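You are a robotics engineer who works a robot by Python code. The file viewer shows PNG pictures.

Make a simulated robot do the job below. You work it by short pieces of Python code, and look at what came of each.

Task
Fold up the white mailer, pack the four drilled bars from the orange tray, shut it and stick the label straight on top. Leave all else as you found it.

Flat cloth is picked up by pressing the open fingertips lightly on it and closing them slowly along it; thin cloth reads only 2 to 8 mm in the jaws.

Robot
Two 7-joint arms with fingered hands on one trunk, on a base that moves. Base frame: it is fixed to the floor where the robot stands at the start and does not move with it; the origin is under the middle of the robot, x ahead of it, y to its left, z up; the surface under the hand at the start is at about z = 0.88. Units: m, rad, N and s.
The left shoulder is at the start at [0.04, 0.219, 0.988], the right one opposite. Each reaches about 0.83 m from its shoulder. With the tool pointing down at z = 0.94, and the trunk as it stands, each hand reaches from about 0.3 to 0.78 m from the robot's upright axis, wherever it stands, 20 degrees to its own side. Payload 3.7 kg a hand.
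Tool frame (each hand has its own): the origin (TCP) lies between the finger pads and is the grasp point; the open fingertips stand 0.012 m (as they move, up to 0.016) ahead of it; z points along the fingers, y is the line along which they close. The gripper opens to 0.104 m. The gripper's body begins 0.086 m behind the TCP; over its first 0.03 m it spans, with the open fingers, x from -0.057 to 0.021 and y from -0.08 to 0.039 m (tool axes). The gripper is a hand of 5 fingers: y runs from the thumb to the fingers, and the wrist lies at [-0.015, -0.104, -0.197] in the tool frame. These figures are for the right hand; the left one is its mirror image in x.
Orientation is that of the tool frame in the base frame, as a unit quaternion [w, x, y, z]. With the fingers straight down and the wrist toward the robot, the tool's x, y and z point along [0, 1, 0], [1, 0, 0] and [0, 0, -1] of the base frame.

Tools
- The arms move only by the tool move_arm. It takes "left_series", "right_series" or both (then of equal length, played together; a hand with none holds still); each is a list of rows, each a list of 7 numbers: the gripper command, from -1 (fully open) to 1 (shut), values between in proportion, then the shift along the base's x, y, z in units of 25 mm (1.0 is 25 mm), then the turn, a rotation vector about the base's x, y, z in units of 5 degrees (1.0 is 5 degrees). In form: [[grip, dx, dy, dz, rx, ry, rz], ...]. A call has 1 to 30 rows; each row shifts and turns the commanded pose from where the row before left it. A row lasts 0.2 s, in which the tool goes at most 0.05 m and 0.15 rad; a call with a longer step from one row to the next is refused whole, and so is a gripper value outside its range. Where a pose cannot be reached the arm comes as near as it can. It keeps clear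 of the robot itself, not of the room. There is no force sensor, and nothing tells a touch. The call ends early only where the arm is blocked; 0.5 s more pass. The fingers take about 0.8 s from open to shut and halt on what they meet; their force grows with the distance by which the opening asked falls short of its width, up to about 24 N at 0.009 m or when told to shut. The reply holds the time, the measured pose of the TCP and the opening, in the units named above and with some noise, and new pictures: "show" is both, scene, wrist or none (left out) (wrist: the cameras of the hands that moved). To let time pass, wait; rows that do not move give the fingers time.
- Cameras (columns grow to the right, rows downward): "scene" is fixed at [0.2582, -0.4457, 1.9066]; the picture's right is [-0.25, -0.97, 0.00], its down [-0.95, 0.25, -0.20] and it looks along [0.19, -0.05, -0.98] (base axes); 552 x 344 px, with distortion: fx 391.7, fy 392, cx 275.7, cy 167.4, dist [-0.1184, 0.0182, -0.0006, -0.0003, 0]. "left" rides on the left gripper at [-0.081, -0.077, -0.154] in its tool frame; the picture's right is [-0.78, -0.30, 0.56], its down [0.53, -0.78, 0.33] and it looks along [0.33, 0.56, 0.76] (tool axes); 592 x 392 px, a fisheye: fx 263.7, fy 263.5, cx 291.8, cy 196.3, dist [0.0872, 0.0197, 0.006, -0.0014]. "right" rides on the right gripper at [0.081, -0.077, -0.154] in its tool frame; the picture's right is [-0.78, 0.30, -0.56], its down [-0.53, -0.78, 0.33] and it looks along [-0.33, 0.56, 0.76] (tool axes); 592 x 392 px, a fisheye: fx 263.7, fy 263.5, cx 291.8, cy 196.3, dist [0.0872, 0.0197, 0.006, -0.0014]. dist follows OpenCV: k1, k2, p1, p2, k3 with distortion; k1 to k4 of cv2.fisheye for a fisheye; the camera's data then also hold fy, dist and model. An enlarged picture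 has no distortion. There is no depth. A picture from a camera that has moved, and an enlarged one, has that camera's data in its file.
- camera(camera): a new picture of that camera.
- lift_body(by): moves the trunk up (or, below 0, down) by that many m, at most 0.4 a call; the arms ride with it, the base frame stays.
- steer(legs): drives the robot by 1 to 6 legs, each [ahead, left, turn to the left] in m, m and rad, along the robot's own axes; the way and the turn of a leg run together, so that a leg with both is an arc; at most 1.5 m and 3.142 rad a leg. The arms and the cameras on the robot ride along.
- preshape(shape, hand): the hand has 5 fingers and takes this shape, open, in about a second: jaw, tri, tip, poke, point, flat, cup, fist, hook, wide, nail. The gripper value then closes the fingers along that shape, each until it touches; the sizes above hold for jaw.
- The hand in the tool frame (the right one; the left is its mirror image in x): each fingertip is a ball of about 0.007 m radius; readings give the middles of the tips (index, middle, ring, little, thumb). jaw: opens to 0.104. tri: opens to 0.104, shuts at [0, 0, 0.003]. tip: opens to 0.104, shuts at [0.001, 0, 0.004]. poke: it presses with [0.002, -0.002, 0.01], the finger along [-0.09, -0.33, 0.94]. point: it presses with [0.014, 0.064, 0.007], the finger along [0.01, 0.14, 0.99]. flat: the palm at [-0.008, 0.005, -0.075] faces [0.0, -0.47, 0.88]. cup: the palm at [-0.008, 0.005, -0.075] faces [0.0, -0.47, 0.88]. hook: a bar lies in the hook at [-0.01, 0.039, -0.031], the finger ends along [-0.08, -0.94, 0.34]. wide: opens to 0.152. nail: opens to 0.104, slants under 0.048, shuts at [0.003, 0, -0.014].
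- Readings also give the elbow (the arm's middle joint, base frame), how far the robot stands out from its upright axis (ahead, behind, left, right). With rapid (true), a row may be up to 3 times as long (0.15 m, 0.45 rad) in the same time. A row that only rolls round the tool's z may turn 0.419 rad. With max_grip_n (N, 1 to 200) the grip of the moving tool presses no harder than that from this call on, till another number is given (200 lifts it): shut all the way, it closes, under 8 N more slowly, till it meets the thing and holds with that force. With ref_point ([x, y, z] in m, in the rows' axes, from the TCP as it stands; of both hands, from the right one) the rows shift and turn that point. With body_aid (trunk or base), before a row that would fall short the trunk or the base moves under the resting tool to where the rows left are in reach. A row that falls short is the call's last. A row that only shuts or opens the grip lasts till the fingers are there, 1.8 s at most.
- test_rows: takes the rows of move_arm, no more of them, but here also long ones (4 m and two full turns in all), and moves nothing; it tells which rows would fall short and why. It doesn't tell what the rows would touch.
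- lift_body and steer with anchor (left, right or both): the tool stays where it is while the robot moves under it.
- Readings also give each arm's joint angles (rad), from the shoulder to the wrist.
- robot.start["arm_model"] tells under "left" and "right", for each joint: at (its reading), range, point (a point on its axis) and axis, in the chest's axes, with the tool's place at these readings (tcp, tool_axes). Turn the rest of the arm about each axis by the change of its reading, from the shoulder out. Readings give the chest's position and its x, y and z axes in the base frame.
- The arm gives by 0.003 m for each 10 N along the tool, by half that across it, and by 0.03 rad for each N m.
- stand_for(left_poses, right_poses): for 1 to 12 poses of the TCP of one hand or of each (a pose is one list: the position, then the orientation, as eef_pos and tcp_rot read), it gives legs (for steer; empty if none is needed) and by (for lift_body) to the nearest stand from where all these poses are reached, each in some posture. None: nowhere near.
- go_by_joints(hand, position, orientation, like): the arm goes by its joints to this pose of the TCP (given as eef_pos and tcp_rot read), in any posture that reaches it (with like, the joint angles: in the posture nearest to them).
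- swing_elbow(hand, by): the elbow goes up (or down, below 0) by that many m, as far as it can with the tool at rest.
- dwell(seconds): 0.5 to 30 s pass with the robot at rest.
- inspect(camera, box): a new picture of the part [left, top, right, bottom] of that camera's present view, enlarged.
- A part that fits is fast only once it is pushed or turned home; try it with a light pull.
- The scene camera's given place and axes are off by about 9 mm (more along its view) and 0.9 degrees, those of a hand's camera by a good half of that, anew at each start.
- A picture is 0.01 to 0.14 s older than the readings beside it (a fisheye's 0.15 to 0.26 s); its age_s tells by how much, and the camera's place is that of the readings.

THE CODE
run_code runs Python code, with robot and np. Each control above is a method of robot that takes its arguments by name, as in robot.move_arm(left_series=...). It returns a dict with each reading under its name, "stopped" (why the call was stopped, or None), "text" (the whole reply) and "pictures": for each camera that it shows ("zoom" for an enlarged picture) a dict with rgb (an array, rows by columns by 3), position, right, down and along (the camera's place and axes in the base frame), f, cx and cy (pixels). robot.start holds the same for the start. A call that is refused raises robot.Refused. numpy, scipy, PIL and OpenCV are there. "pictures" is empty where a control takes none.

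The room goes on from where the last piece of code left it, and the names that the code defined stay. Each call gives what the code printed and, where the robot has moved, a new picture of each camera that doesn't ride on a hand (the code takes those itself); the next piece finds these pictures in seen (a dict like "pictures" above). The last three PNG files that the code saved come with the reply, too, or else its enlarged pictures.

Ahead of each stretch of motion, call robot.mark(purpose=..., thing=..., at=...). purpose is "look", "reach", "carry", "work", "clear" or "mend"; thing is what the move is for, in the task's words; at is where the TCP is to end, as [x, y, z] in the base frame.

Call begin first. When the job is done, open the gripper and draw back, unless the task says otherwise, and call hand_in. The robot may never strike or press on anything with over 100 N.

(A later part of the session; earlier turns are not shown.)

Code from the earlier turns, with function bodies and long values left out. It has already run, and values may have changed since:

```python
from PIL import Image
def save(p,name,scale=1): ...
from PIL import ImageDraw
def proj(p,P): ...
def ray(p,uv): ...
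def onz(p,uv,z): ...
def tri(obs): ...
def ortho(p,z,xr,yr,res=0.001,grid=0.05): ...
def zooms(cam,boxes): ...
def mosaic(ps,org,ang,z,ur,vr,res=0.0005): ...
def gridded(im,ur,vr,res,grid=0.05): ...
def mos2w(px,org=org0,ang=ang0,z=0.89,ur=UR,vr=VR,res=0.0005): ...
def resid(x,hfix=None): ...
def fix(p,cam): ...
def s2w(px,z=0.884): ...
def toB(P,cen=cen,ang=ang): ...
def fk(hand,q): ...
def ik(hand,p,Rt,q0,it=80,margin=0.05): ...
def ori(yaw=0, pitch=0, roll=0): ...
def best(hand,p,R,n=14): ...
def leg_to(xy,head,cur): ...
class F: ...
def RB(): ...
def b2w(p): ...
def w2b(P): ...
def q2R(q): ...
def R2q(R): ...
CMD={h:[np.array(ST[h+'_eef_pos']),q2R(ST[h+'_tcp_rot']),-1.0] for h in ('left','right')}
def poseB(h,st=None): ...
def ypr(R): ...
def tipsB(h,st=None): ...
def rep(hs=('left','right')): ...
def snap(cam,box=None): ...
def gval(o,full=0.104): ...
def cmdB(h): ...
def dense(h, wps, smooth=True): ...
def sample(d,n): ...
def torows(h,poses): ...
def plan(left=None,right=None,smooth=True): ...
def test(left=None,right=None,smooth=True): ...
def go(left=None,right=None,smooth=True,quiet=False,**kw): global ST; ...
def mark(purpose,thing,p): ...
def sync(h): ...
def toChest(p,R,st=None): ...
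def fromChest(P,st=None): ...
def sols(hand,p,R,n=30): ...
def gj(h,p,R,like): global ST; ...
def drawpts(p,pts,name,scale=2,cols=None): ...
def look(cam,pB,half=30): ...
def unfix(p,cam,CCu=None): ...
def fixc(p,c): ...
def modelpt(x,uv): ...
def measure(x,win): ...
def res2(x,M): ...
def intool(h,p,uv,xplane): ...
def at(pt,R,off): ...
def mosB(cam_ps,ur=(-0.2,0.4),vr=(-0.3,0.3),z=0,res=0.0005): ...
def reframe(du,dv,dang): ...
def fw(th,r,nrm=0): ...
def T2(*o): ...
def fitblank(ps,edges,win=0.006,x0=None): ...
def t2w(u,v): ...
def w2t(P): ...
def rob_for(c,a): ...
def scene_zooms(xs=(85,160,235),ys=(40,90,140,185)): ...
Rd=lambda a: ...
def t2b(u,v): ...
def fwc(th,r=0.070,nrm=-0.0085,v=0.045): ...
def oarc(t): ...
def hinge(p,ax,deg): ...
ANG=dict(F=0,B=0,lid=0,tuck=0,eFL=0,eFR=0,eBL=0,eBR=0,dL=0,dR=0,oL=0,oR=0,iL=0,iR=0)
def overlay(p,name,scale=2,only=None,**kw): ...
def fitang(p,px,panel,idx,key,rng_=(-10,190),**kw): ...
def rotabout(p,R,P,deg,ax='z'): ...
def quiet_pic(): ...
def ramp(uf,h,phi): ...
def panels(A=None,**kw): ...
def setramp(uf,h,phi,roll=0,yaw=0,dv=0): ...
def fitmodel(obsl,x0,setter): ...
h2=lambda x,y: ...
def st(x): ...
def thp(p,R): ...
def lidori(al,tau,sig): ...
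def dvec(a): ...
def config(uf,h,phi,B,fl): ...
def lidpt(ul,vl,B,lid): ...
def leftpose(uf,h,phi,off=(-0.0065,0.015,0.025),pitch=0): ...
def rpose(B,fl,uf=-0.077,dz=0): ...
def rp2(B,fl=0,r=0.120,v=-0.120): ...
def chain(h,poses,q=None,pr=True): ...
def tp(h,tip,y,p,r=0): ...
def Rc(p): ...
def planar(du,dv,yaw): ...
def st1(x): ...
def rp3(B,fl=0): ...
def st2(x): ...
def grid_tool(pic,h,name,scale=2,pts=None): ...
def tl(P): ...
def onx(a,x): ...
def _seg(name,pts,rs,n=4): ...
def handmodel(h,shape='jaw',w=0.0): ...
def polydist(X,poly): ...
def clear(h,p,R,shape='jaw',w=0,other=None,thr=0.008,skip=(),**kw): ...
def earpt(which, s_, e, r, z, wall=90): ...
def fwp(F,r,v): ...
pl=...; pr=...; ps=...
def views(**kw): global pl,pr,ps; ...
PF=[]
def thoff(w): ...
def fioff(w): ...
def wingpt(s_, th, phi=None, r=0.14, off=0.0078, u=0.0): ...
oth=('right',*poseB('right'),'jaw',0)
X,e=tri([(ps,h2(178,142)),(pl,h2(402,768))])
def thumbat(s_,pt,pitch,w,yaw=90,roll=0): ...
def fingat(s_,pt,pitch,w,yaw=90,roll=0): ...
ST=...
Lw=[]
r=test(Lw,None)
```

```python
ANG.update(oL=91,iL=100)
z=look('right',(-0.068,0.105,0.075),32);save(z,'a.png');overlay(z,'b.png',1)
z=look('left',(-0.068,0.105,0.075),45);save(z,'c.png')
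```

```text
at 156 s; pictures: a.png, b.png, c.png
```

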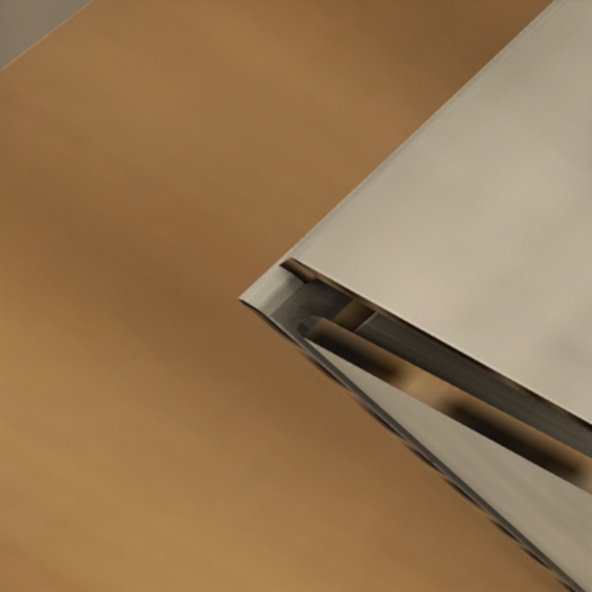

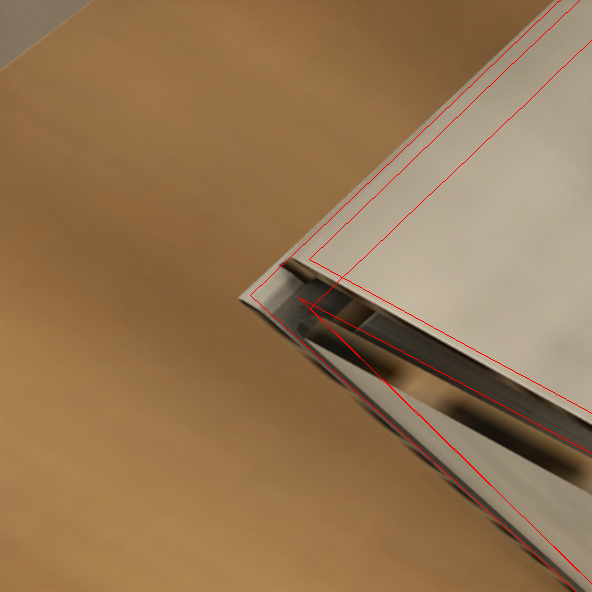

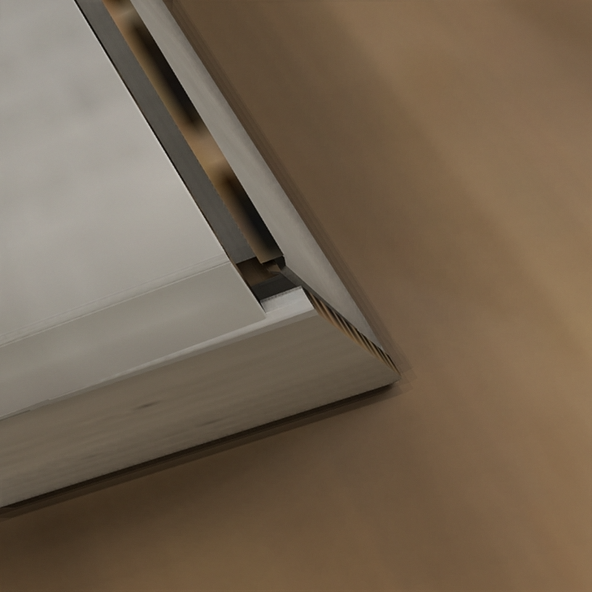

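```python
Lw=[(*thumbat(1,wingpt(1,90,99,.052),16,0.006),-2)]
ST_=[(76,88,.05,24,.004,'t'),(60,70,.06,36,.004,'f'),(49,54,.05,45,.01,'f'),(49,54,.05,45,.055,'f')]
for th,phi,r_,pt,w,k in ST_:
    wp=(thumbat if k=='t' else fingat)(1,wingpt(1,th,phi,r_),pt,w,88);Lw.append((*wp,0.028))
    print(th,phi,wp[0].round(3),clear('left',wp[0],wp[1],'jaw',w,other=oth,oL=th,iL=phi))
r=test(Lw,None)
if 'every row' in r['text']:
    mark('work','left wing of the white mailer',Lw[-1][0])
    go(Lw,None,show='none')
    views(oL=49,iL=54)
```

```text
76 88 [0.    0.072 0.109] index/iL:1(z109) middle/iL:1(z109) ring/iL:5(z113) thumb/iL:-1(z102) | other index-palm 83
60 70 [-0.     0.125  0.123] index/iL:-1(z125) middle/iL:-0(z125) ring/iL:4(z129) thumb/iL:5(z114) | other index-cam 131
49 54 [-0.     0.171  0.11 ] index/iL:-0(z115) middle/iL:0(z115) ring/iL:4(z119) | other index-cam 175
49 54 [-0.001  0.186  0.094] index/iL:-0(z115) middle/iL:0(z115) ring/iL:4(z119) | other index-cam 179
9 rows: every row is in reach
left fingertips at the last pose, as now bent (base frame): [[0.491, -0.083, 0.992], [0.507, -0.088, 0.992], [0.524, -0.09, 0.996], [0.54, -0.087, 1.006], [0.507, -0.048, 0.955]]
9 rows, t 159.2
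left tcpB [-0.0002  0.1854  0.0921] ypr [-88.1  45.3   0.2] err [ 0.0008 -0.001  -0.0017] gap 0.0537 q [ 0.69  0.93 -0.44  1.5   2.4  -1.34 -1.25] elb [-0.27  0.45  0.09]
   index [-0.0057  0.1588  0.1139] mid [0.0112 0.1581 0.114 ] thumb [-0.0009  0.2097  0.0645]
at 159 s; pictures: scene, l0.png, r0.png, s0.png
```

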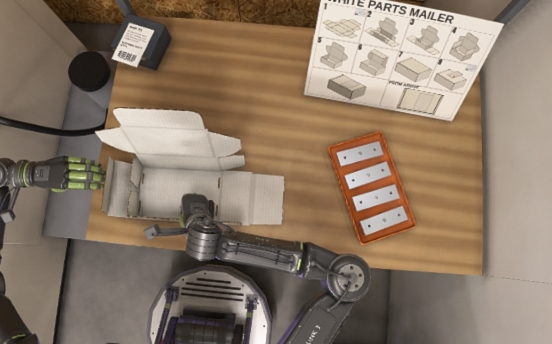

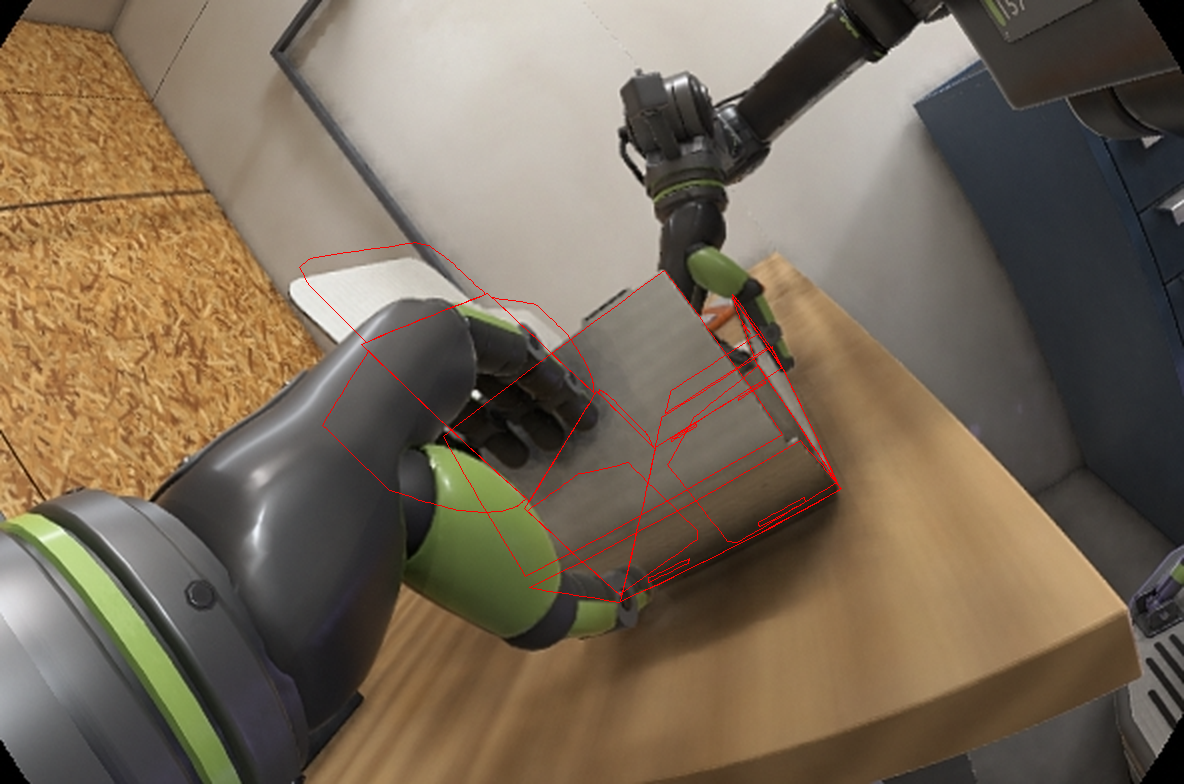

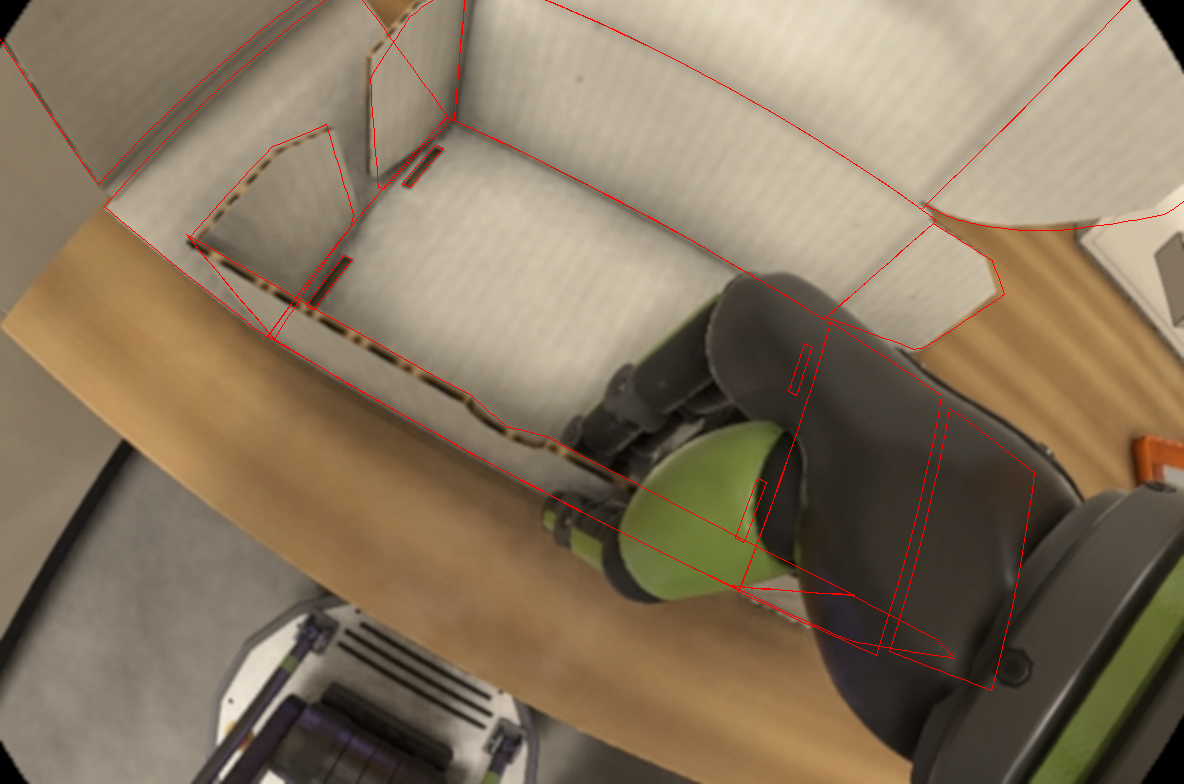

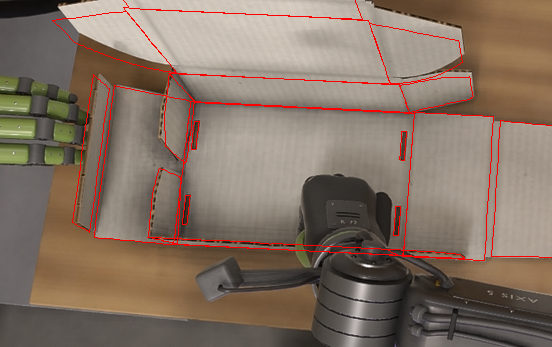

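```python
def twopt(s_,tpt,fpt,yaw=90):
    d=fpt-tpt;hd=-s_*d[1];sep=np.hypot(hd,d[2]);pitch=np.degrees(np.arctan2(d[2],hd));w=sep-0.015
    R=ori(-yaw*s_,pitch);return at(tpt,R,thoff(w)),R,w,pitch
W2_=[]
for th,phi,rt,rf in [(62,70,.062,.05),(77,72,.06,.05),(91,80,.058,.05),(91,108,.055,.05),(91,135,.05,.05),(91,160,.042,.048),(90.5,172,.036,.047),(90,180,.034,.046)]:
    p_,R_,w,pt=twopt(1,wingpt(1,th,None,rt),wingpt(1,th,phi,rf));W2_.append((p_,R_,w))
    print(th,phi,p_.round(3),'pitch %.0f w %.3f'%(pt,w),clear('left',p_,R_,'jaw',w,other=oth,oL=th,iL=phi,skip=('eFL','eBL')))
```

```text
62 70 [0.    0.135 0.086] pitch 67 w 0.058 thumb/oL:0(z50) index/iL:-1(z117) middle/iL:-1(z117) ring/iL:3(z120) | other index-palm 139
77 72 [0.    0.111 0.087] pitch 52 w 0.059 thumb/oL:0(z56) index/iL:-2(z114) middle/iL:-2(z114) ring/iL:3(z117) | other index-palm 107
91 80 [0.    0.088 0.08 ] pitch 34 w 0.058 thumb/oL:0(z57) index/iL:-2(z97) middle/iL:-2(z97) ring/iL:2(z101) | other index-palm 77
91 108 [0.    0.085 0.066] pitch 16 w 0.051 thumb/oL:0(z54) index/iL:-1(z71) middle/iL:-1(z71) ring/iL:2(z76) | other index-index 71
91 135 [0.    0.089 0.052] pitch -0 w 0.040 thumb/oL:0(z49) index/iL:-1(z48) middle/iL:-1(z48) ring/iL:2(z52) | other index-index 70
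91 160 [0.    0.097 0.041] pitch -9 w 0.024 thumb/oL:0(z41) index/iL:-1(z34) middle/iL:-1(z34) ring/iL:2(z38) | other index-index 75
90.5 172 [0.    0.102 0.037] pitch -6 w 0.014 thumb/oL:0(z35) index/iL:-0(z31) middle/iL:-0(z31) ring/iL:2(z35) little/iL:6(z49) | other index-index 83
90 180 [0.    0.106 0.035] pitch -5 w 0.008 index/oL:7(z30) middle/oL:7(z30) thumb/oL:0(z33) index/iL:-0(z30) middle/iL:-0(z30) ring/iL:1(z34) little/iL:3(z48) thumb/iL:7(z33) | other palm-palm 88
at 159 s; pictures: none, as the robot has not moved
```

```python
Lw=[(*fingat(1,wingpt(1,66,78,.05),50,0.058),0.025)]
for th,phi,rt,rf in [(80,78,.06,.05),(91,84,.058,.05),(91,110,.055,.05),(91,140,.05,.05)]:
    p_,R_,w,pt=twopt(1,wingpt(1,th,None,rt),wingpt(1,th,phi,rf));Lw.append((p_,R_,gval(w),0.018))
r=test(Lw,None)
if 'every row' in r['text']:
    mark('work','left wing of the white mailer',Lw[-1][0])
    go(Lw,None,show='none')
    views(oL=91,iL=140)
```

```text
11 rows: every row is in reach
left fingertips at the last pose, as now bent (base frame): [[0.459, -0.186, 0.926], [0.475, -0.192, 0.926], [0.491, -0.198, 0.929], [0.503, -0.205, 0.943], [0.486, -0.122, 0.932]]
11 rows, t 161.8
left tcpB [0.0005 0.0857 0.0648] ypr [-90.1  -2.4   0.8] err [ 0.0005 -0.0042  0.0144] gap 0.047 q [ 1.27  0.69 -1.    1.67  1.71 -1.46 -0.61] elb [-0.17  0.38  0.16]
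   index [-0.0056  0.0544  0.0606] mid [0.0118 0.0548 0.0609] thumb [-0.0003  0.1155  0.0629]
at 162 s; pictures: scene, l0.png, r0.png, s0.png
```

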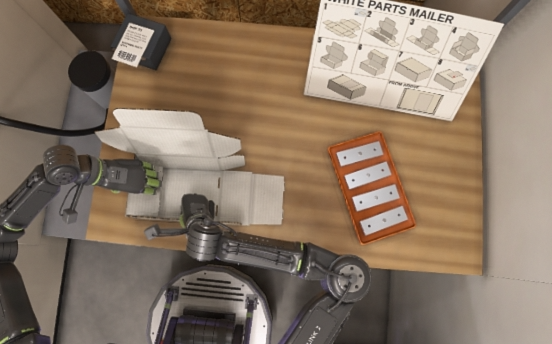

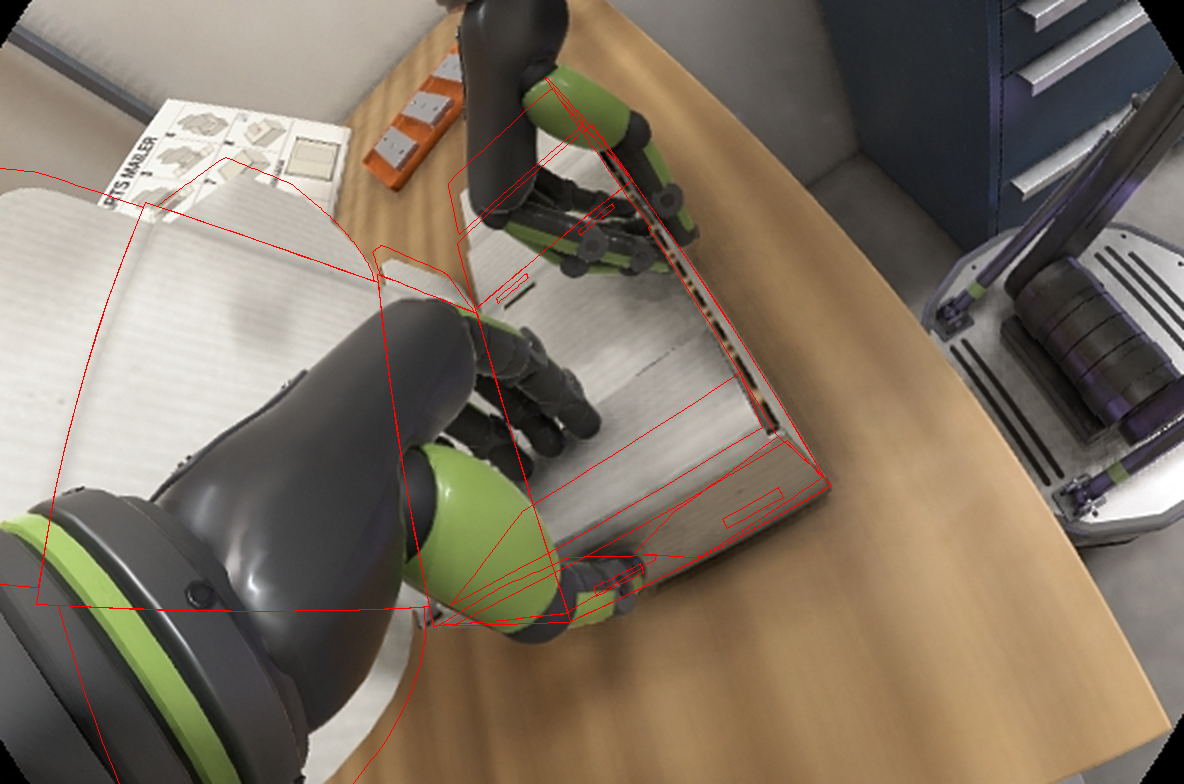

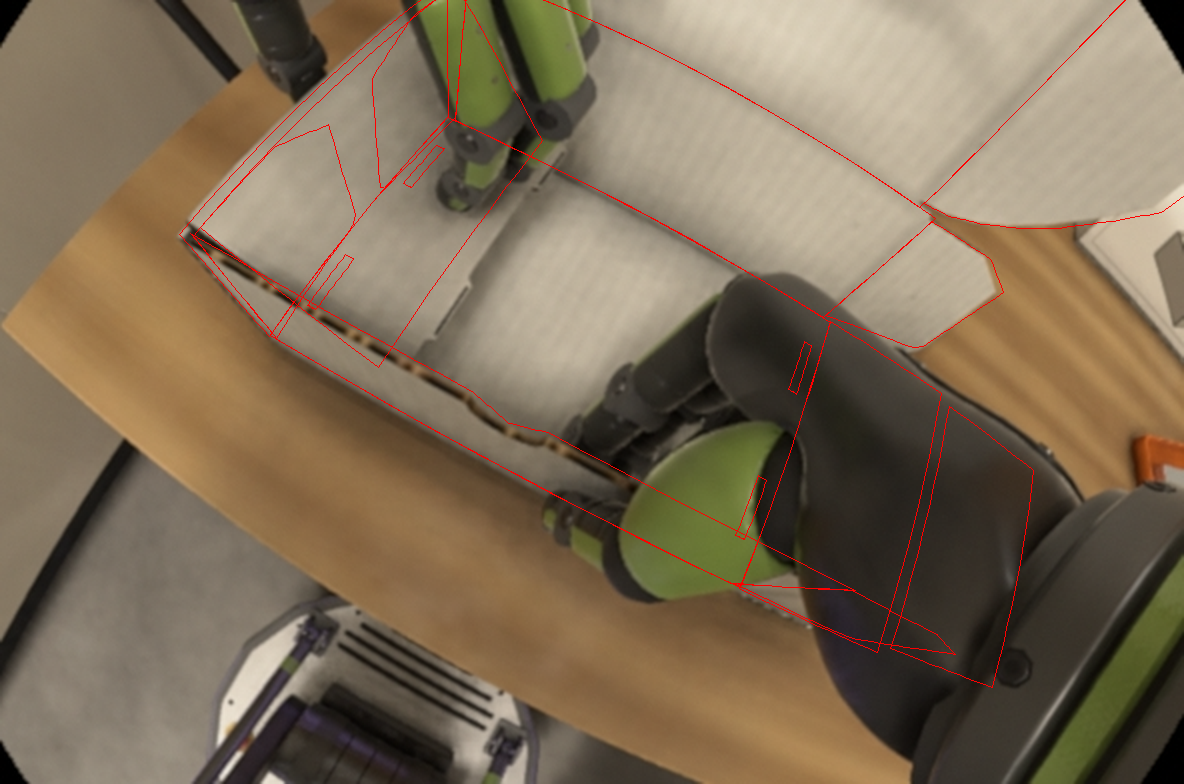

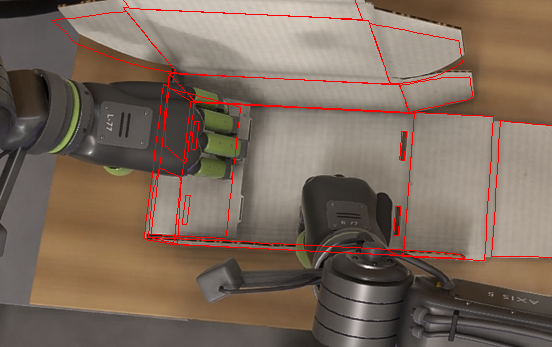

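```python
print(ST['text'][:700])
z=look('right',(-0.06,0.09,0.06),60);save(z,'a.png',1.5)
z=look('scene',(0.03,0.08,0.06),28);save(z,'b.png',2)
z=look('left',(0.07,0.10,0.07),45);save(z,'c.png',1.5)
```

```text
clock: 161.8
left_eef_pos: [0.4743, -0.1605, 0.9468]
left_tcp_rot: [-0.02, 0.988, -0.152, 0.01]
left_finger_gap: 0.047
left_shape: jaw
left_fingertips: [[-0.0061, 0.0315, 0.0028], [0.0113, 0.0311, 0.0027], [0.0287, 0.028, 0.0006], [0.042, 0.0302, -0.0138], [-0.0009, -0.0296, 0.0032]]
left_joint angles: [1.271, 0.688, -1.002, 1.67, 1.709, -1.457, -0.611]
left_elbow: [0.4007, 0.1746, 1.0428]
right_eef_pos: [0.3775, -0.2493, 0.9106]
right_tcp_rot: [-0.2, 0.771, 0.601, 0.059]
right_finger_gap: 0.0
right_shape: jaw
right_fingertips: [[0.0062, 0.0045, 0.0039], [-0.0106, 0.0046, 0.003], [-0.0266, 0.0026, -0.0023], [-0.0428, 0.003, -0.0123], [0.0001, -0.009, 0.0022]]
right_joint angles: [1.482, 0.59
at 162 s; pictures: a.png, b.png, c.png
```

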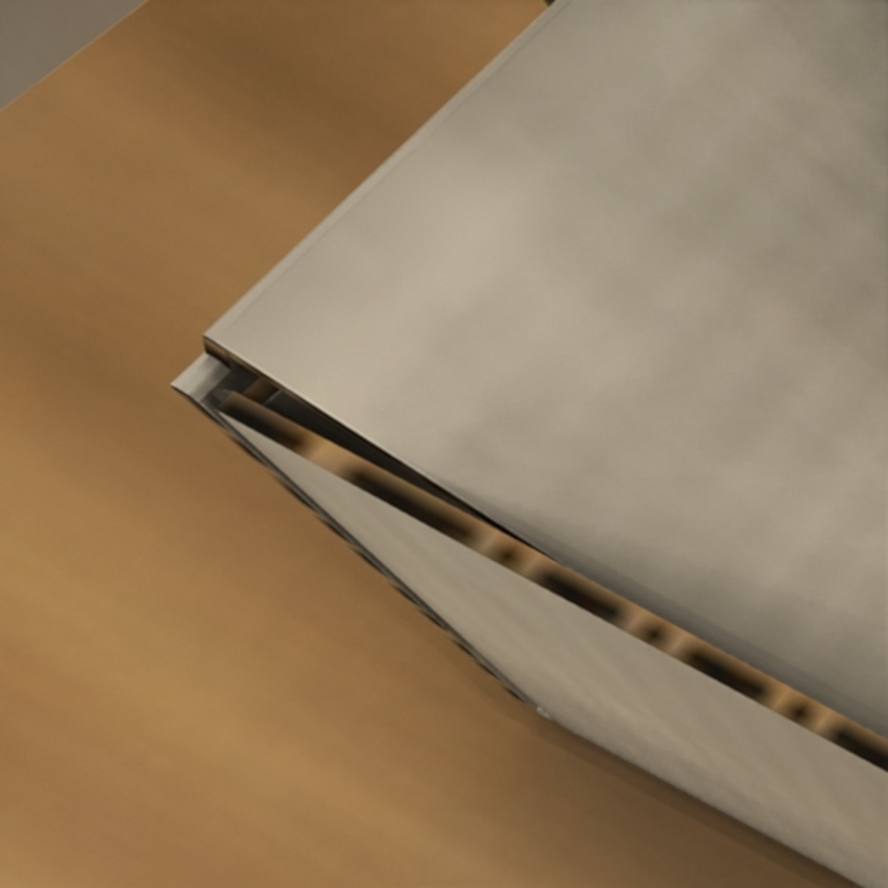

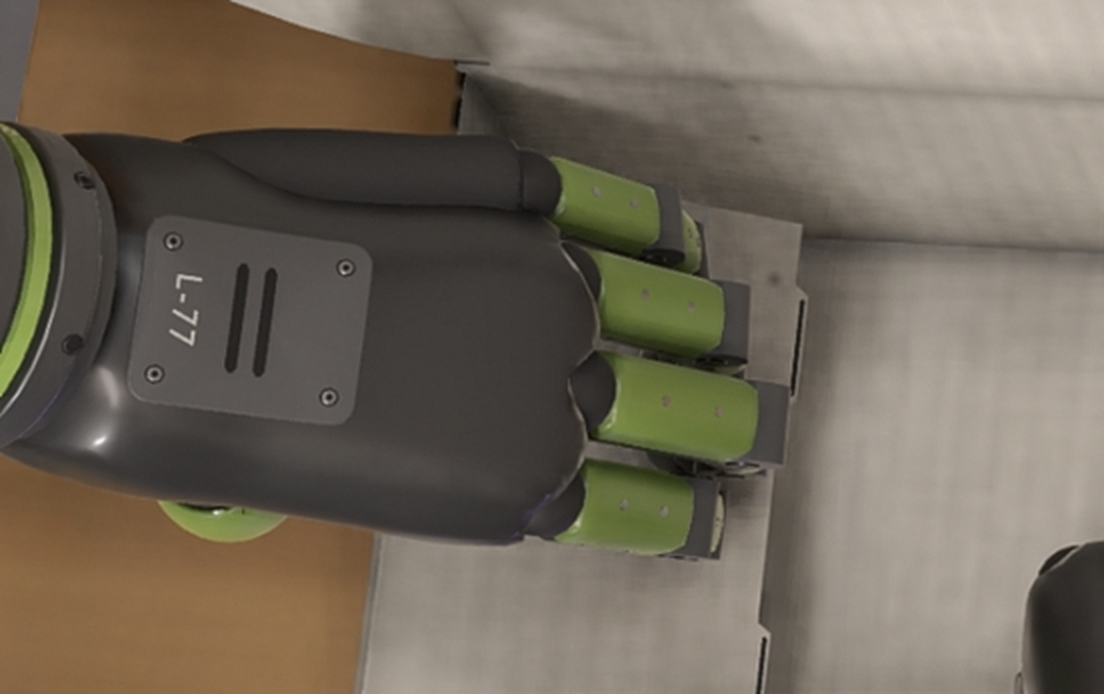

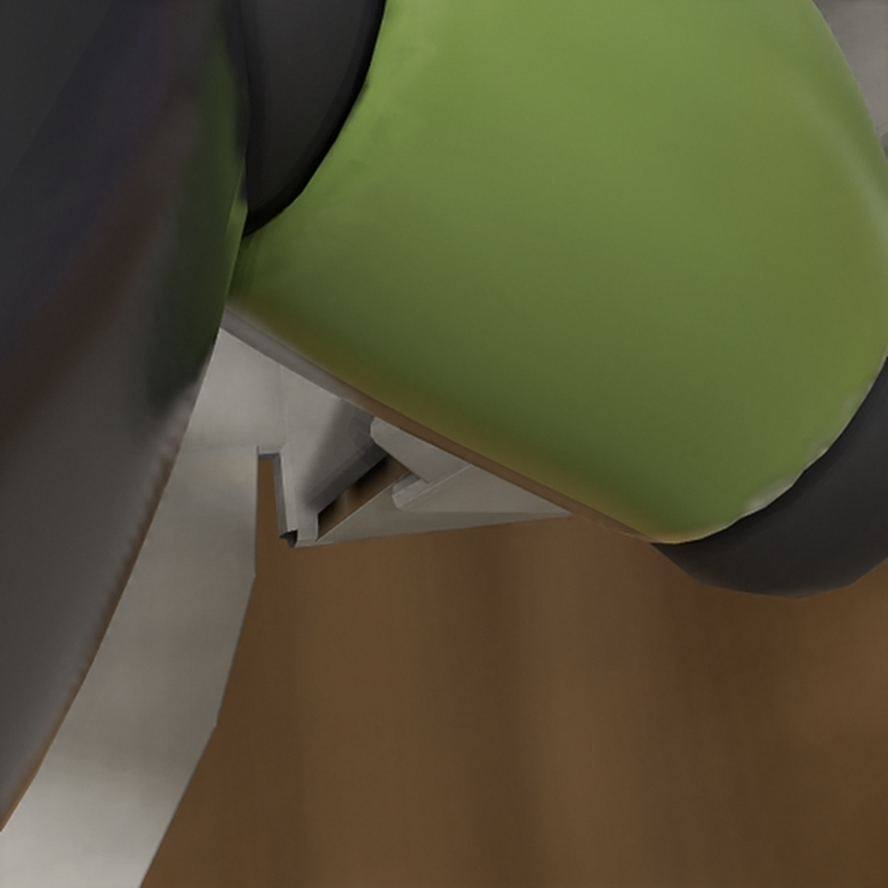

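```python
zc=look('left',(0.07,0.10,0.07),30)
im=Image.fromarray(np.asarray(zc['rgb']).astype(np.uint8)).resize((1184,1184),Image.LANCZOS);d=ImageDraw.Draw(im)
def dl(d,pic,pts,col,sc):
    d.line([tuple(q) for q in (proj(pic,np.array([b2w(p_) for p_ in pts]))+.5)*sc-.5],fill=col,width=1)
for e,col in ((90,'red'),(105,'yellow'),(120,'cyan')):
    PP=panels(B=80,eBL=e,oL=91,iL=120);dl(d,zc,PP['eBL'][[0,5,4,3]],col,2)
dl(d,zc,PP['oL'][[3,2,1]],'lime',2);dl(d,zc,PP['iL'][[0,3,2]],'lime',2);dl(d,zc,PP['B'][[1,2,3]],'magenta',2)
im.save('c.png')
ob=[(pr,h2(566,152),'iL',2,1),(pr,h2(178,236),'oL',1,1),(pr,h2(1003,291),'eBR',3,1),(pr,h2(925,205),'dR',0,1)]
s=fitmodel(ob,[91,120,80],lambda x:dict(oL=x[0],iL=x[1],B=x[2]));print(s.x,s.fun)
```

```text
[ 92.9228 131.3396  81.8864] [-1.9062 -5.9462  3.7977  0.9285  0.2932  0.8786 -0.4246 -0.6018]
at 162 s; pictures: c.png
```

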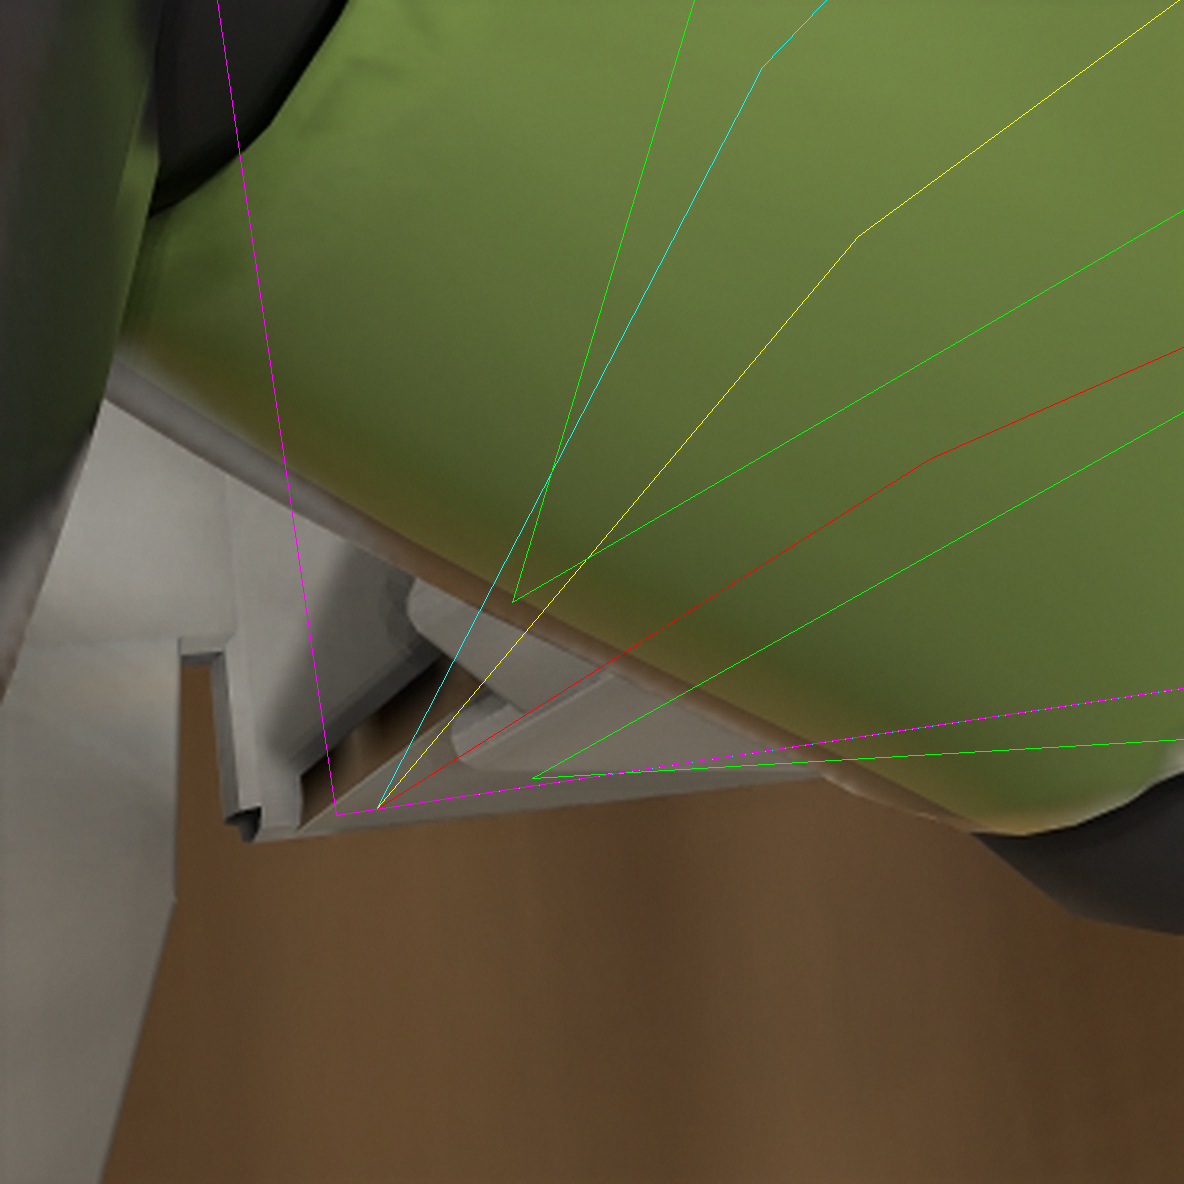

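```python
ANG.update(B=81,eBL=92)
Lw=[]
for th,phi,rt,rf in [(91,108,.055,.05),(80,82,.06,.05)]:
    p_,R_,w,pt=twopt(1,wingpt(1,th,None,rt),wingpt(1,th,phi,rf));Lw.append((p_,R_,gval(w+0.003),0.02))
Lw+=[(*fingat(1,wingpt(1,62,76,.05),50,0.058),0.028),(*fingat(1,wingpt(1,48,62,.05),46,0.055,86),0.028)]
def idxat(h,pt,R,w): return at(pt,R,np.array([-0.006 if h=='left' else 0.006,0.007+w/2,0.004])),R,gval(w)
RR=ori(-72,35)
hook=[(0.05,0.205,0.145),(0.112,0.19,0.155),(0.112,0.156,0.158),(0.072,0.154,0.158)]
for k,t in enumerate(hook):
    wp=idxat('left',t,RR,0.05);Lw.append((*wp,0.035 if k<2 else 0.02))
    print(t,clear('left',wp[0],wp[1],'jaw',0.05,oL=50,iL=70,B=81 if k<3 else 92))
chain('left',[(w[0],w[1]) for w in Lw])
r=test(Lw,None)
if 'every row' in r['text']:
    mark('mend','back wall of the white mailer',Lw[-1][0])
    go(Lw,None,show='none')
    views(oL=50,iL=70,B=92)
```

```text
(0.05, 0.205, 0.145) 
(0.112, 0.19, 0.155) 
(0.112, 0.156, 0.158) index/dL:-2(z181)
(0.072, 0.154, 0.158) index/dL:-8(z181)
[0.    0.085 0.066] [ 1.09  0.78 -0.86  1.67  1.9  -1.28 -0.79] e 0.0000 m 0.72 wr [0.01 0.24 0.23] elb [-0.2   0.41  0.13] cam [-0.08  0.2   0.19]
[0.    0.103 0.084] [ 0.81  0.83 -0.62  1.59  2.28 -1.18 -1.15] e 0.0000 m 0.58 wr [0.01 0.31 0.16] elb [-0.24  0.43  0.08] cam [-0.08  0.26  0.15]
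[-0.     0.14   0.089] [ 0.71  0.86 -0.52  1.51  2.44 -1.26 -1.28] e 0.0001 m 0.42 wr [0.01 0.36 0.14] elb [-0.26  0.44  0.07] cam [-0.08  0.31  0.13]
[-0.002  0.181  0.092] [ 0.68  0.97 -0.49  1.54  2.44 -1.26 -1.26] e 0.0000 m 0.42 wr [-0.    0.4   0.15] elb [-0.28  0.46  0.09] cam [-0.09  0.34  0.14]
[0.047 0.234 0.13 ] [ 0.9   1.06 -0.56  1.49  2.25 -1.2  -1.02] e 0.0000 m 0.61 wr [-0.    0.43  0.23] elb [-0.27  0.48  0.14] cam [-0.08  0.35  0.21]
[0.109 0.219 0.14 ] [ 1.11  0.86 -0.64  1.2   2.14 -1.3  -1.05] e 0.0000 m 0.71 wr [0.06 0.41 0.24] elb [-0.21  0.43  0.14] cam [-0.01  0.34  0.22]
[0.109 0.185 0.143] [ 1.11  0.83 -0.66  1.27  2.11 -1.22 -0.98] e 0.0000 m 0.75 wr [0.06 0.38 0.24] elb [-0.21  0.43  0.14] cam [-0.01  0.3   0.22]
[0.069 0.183 0.143] [ 1.01  0.94 -0.63  1.49  2.14 -1.15 -0.91] e 0.0000 m 0.72 wr [0.02 0.38 0.24] elb [-0.24  0.45  0.13] cam [-0.05  0.3   0.22]
18 rows: every row is in reach
left fingertips at the last pose, as now bent (base frame): [[0.562, -0.115, 1.04], [0.579, -0.114, 1.041], [0.596, -0.111, 1.04], [0.61, -0.105, 1.053], [0.567, -0.065, 1.005]]
18 rows, t 165.8
left tcpB [0.0688 0.1859 0.1448] ypr [-71.7  35.3   0.2] err [-0.0001  0.003   0.0019] gap 0.05 q [ 0.98  0.94 -0.59  1.5   2.12 -1.16 -0.9 ] elb [-0.24  0.45  0.13]
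   index [0.0723 0.1602 0.1591] mid [0.0884 0.1616 0.1606] thumb [0.06   0.2103 0.1234]
at 166 s; pictures: scene, l0.png, r0.png, s0.png
```

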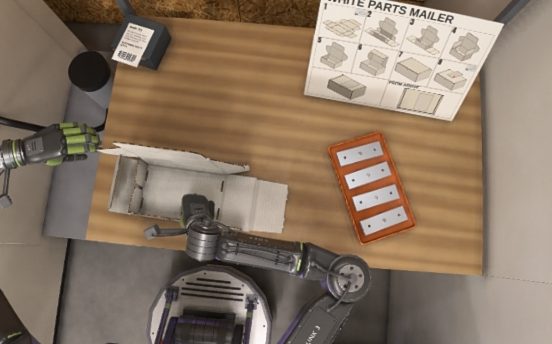

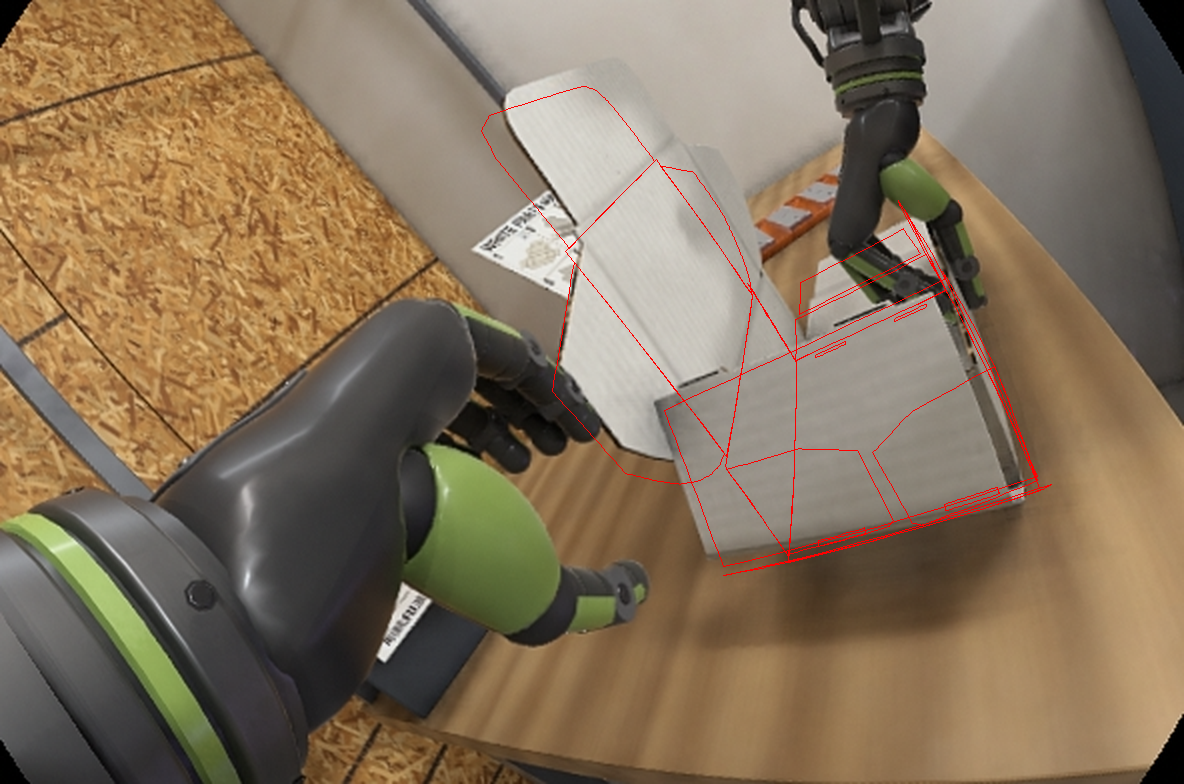

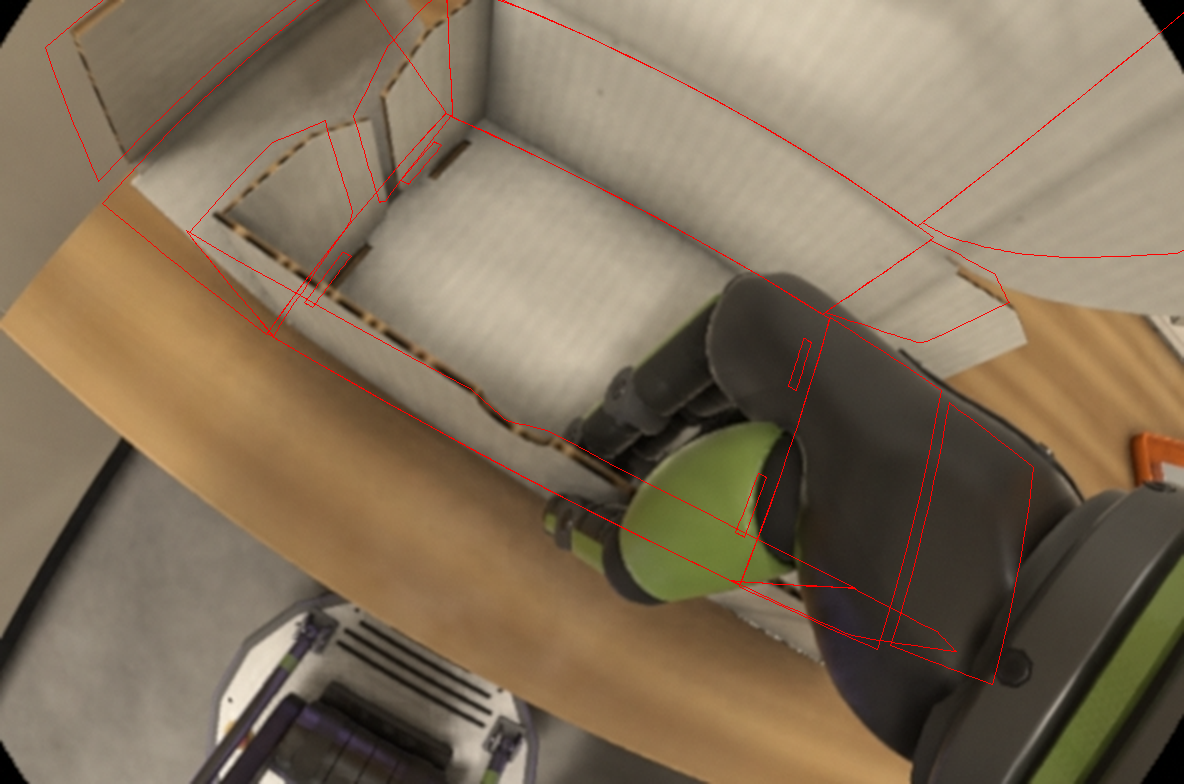

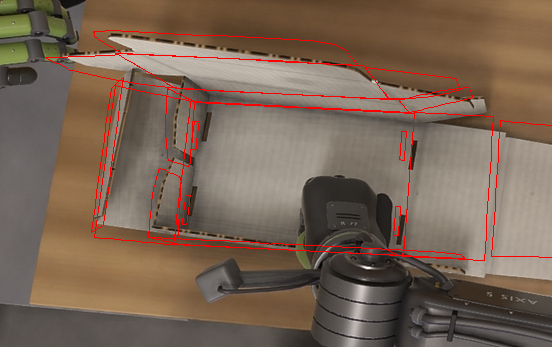

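```python
z=look('scene',(0.07,0.15,0.15),20);save(z,'a.png',2)
ob=[(pr,h2(214,214),'F',2,1),(pr,h2(132,182),'oL',1,1),(pr,h2(72,32),'iL',1,1),(pr,h2(370,120),'eFL',3,1),(pr,h2(383,96),'eBL',3,1),(pr,h2(469,142),'s0L',2,1),(pr,h2(431,178),'s0L',3,0.7),(pr,h2(370,245),'s1L',0,1),(pr,h2(1026,341),'eBR',3,1),(pr,h2(947,259),'B',1+2,1),
(pl,h2(655,403),'iL',2,1),(pl,h2(709,554),'iL',3,1),(pl,h2(560,359),'dL',7,0.5),(pl,h2(621,447),'dL',6,1),(pl,h2(582,240),'dL',8,1)]
def st3(x): planar(*x[:3]);return dict(F=x[3],B=x[4],lid=x[5],oL=x[6],iL=x[7],eFL=x[8],eBL=x[9])
s=fitmodel(ob,[0,-0.006,-5,90,92,0,50,70,88,90],st3);print(s.x.round(4),s.fun.round(1))
kw=st3(s.x);overlay(pl,'l0.png',2,**kw);overlay(pr,'r0.png',2,**kw);rep()
```

```text
[-0.0011 -0.0084 -4.2426 91.9923 89.0459  7.5669 47.8599 70.7356 90.3334 88.9418] [-0.1 -0.3 -1.2  1.3  2.5 -2.6 -0.6  1.1 -0.6  1.  -3.1  0.7 -1.4  0.6  1.2  3.6  0.5 -1.7  5.5  3.1  0.4  1.5  0.2  0.2 -0.1  4.3 -1.   5.2  4.2  4.4]
left tcpB [0.0688 0.1859 0.1448] ypr [-71.7  35.3   0.2] err [-0.0001  0.003   0.0019] gap 0.05 q [ 0.98  0.94 -0.59  1.5   2.12 -1.16 -0.9 ] elb [-0.24  0.45  0.13]
   index [0.0723 0.1602 0.1591] mid [0.0884 0.1616 0.1606] thumb [0.06   0.2103 0.1234]
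right tcpB [-0.0666 -0.0275  0.0293] ypr [  0.3 -14.8  19.1] err [0.0018 0.0019 0.0038] gap 0.0 q [ 1.48  0.6  -1.46  2.08  1.18 -1.3   1.54] elb [-0.17 -0.4   0.2 ]
   index [-0.0642 -0.0201  0.0268] mid [-0.0659 -0.0371  0.0225] thumb [-0.0777 -0.0282  0.0307]
at 166 s; pictures: a.png, l0.png, r0.png
```

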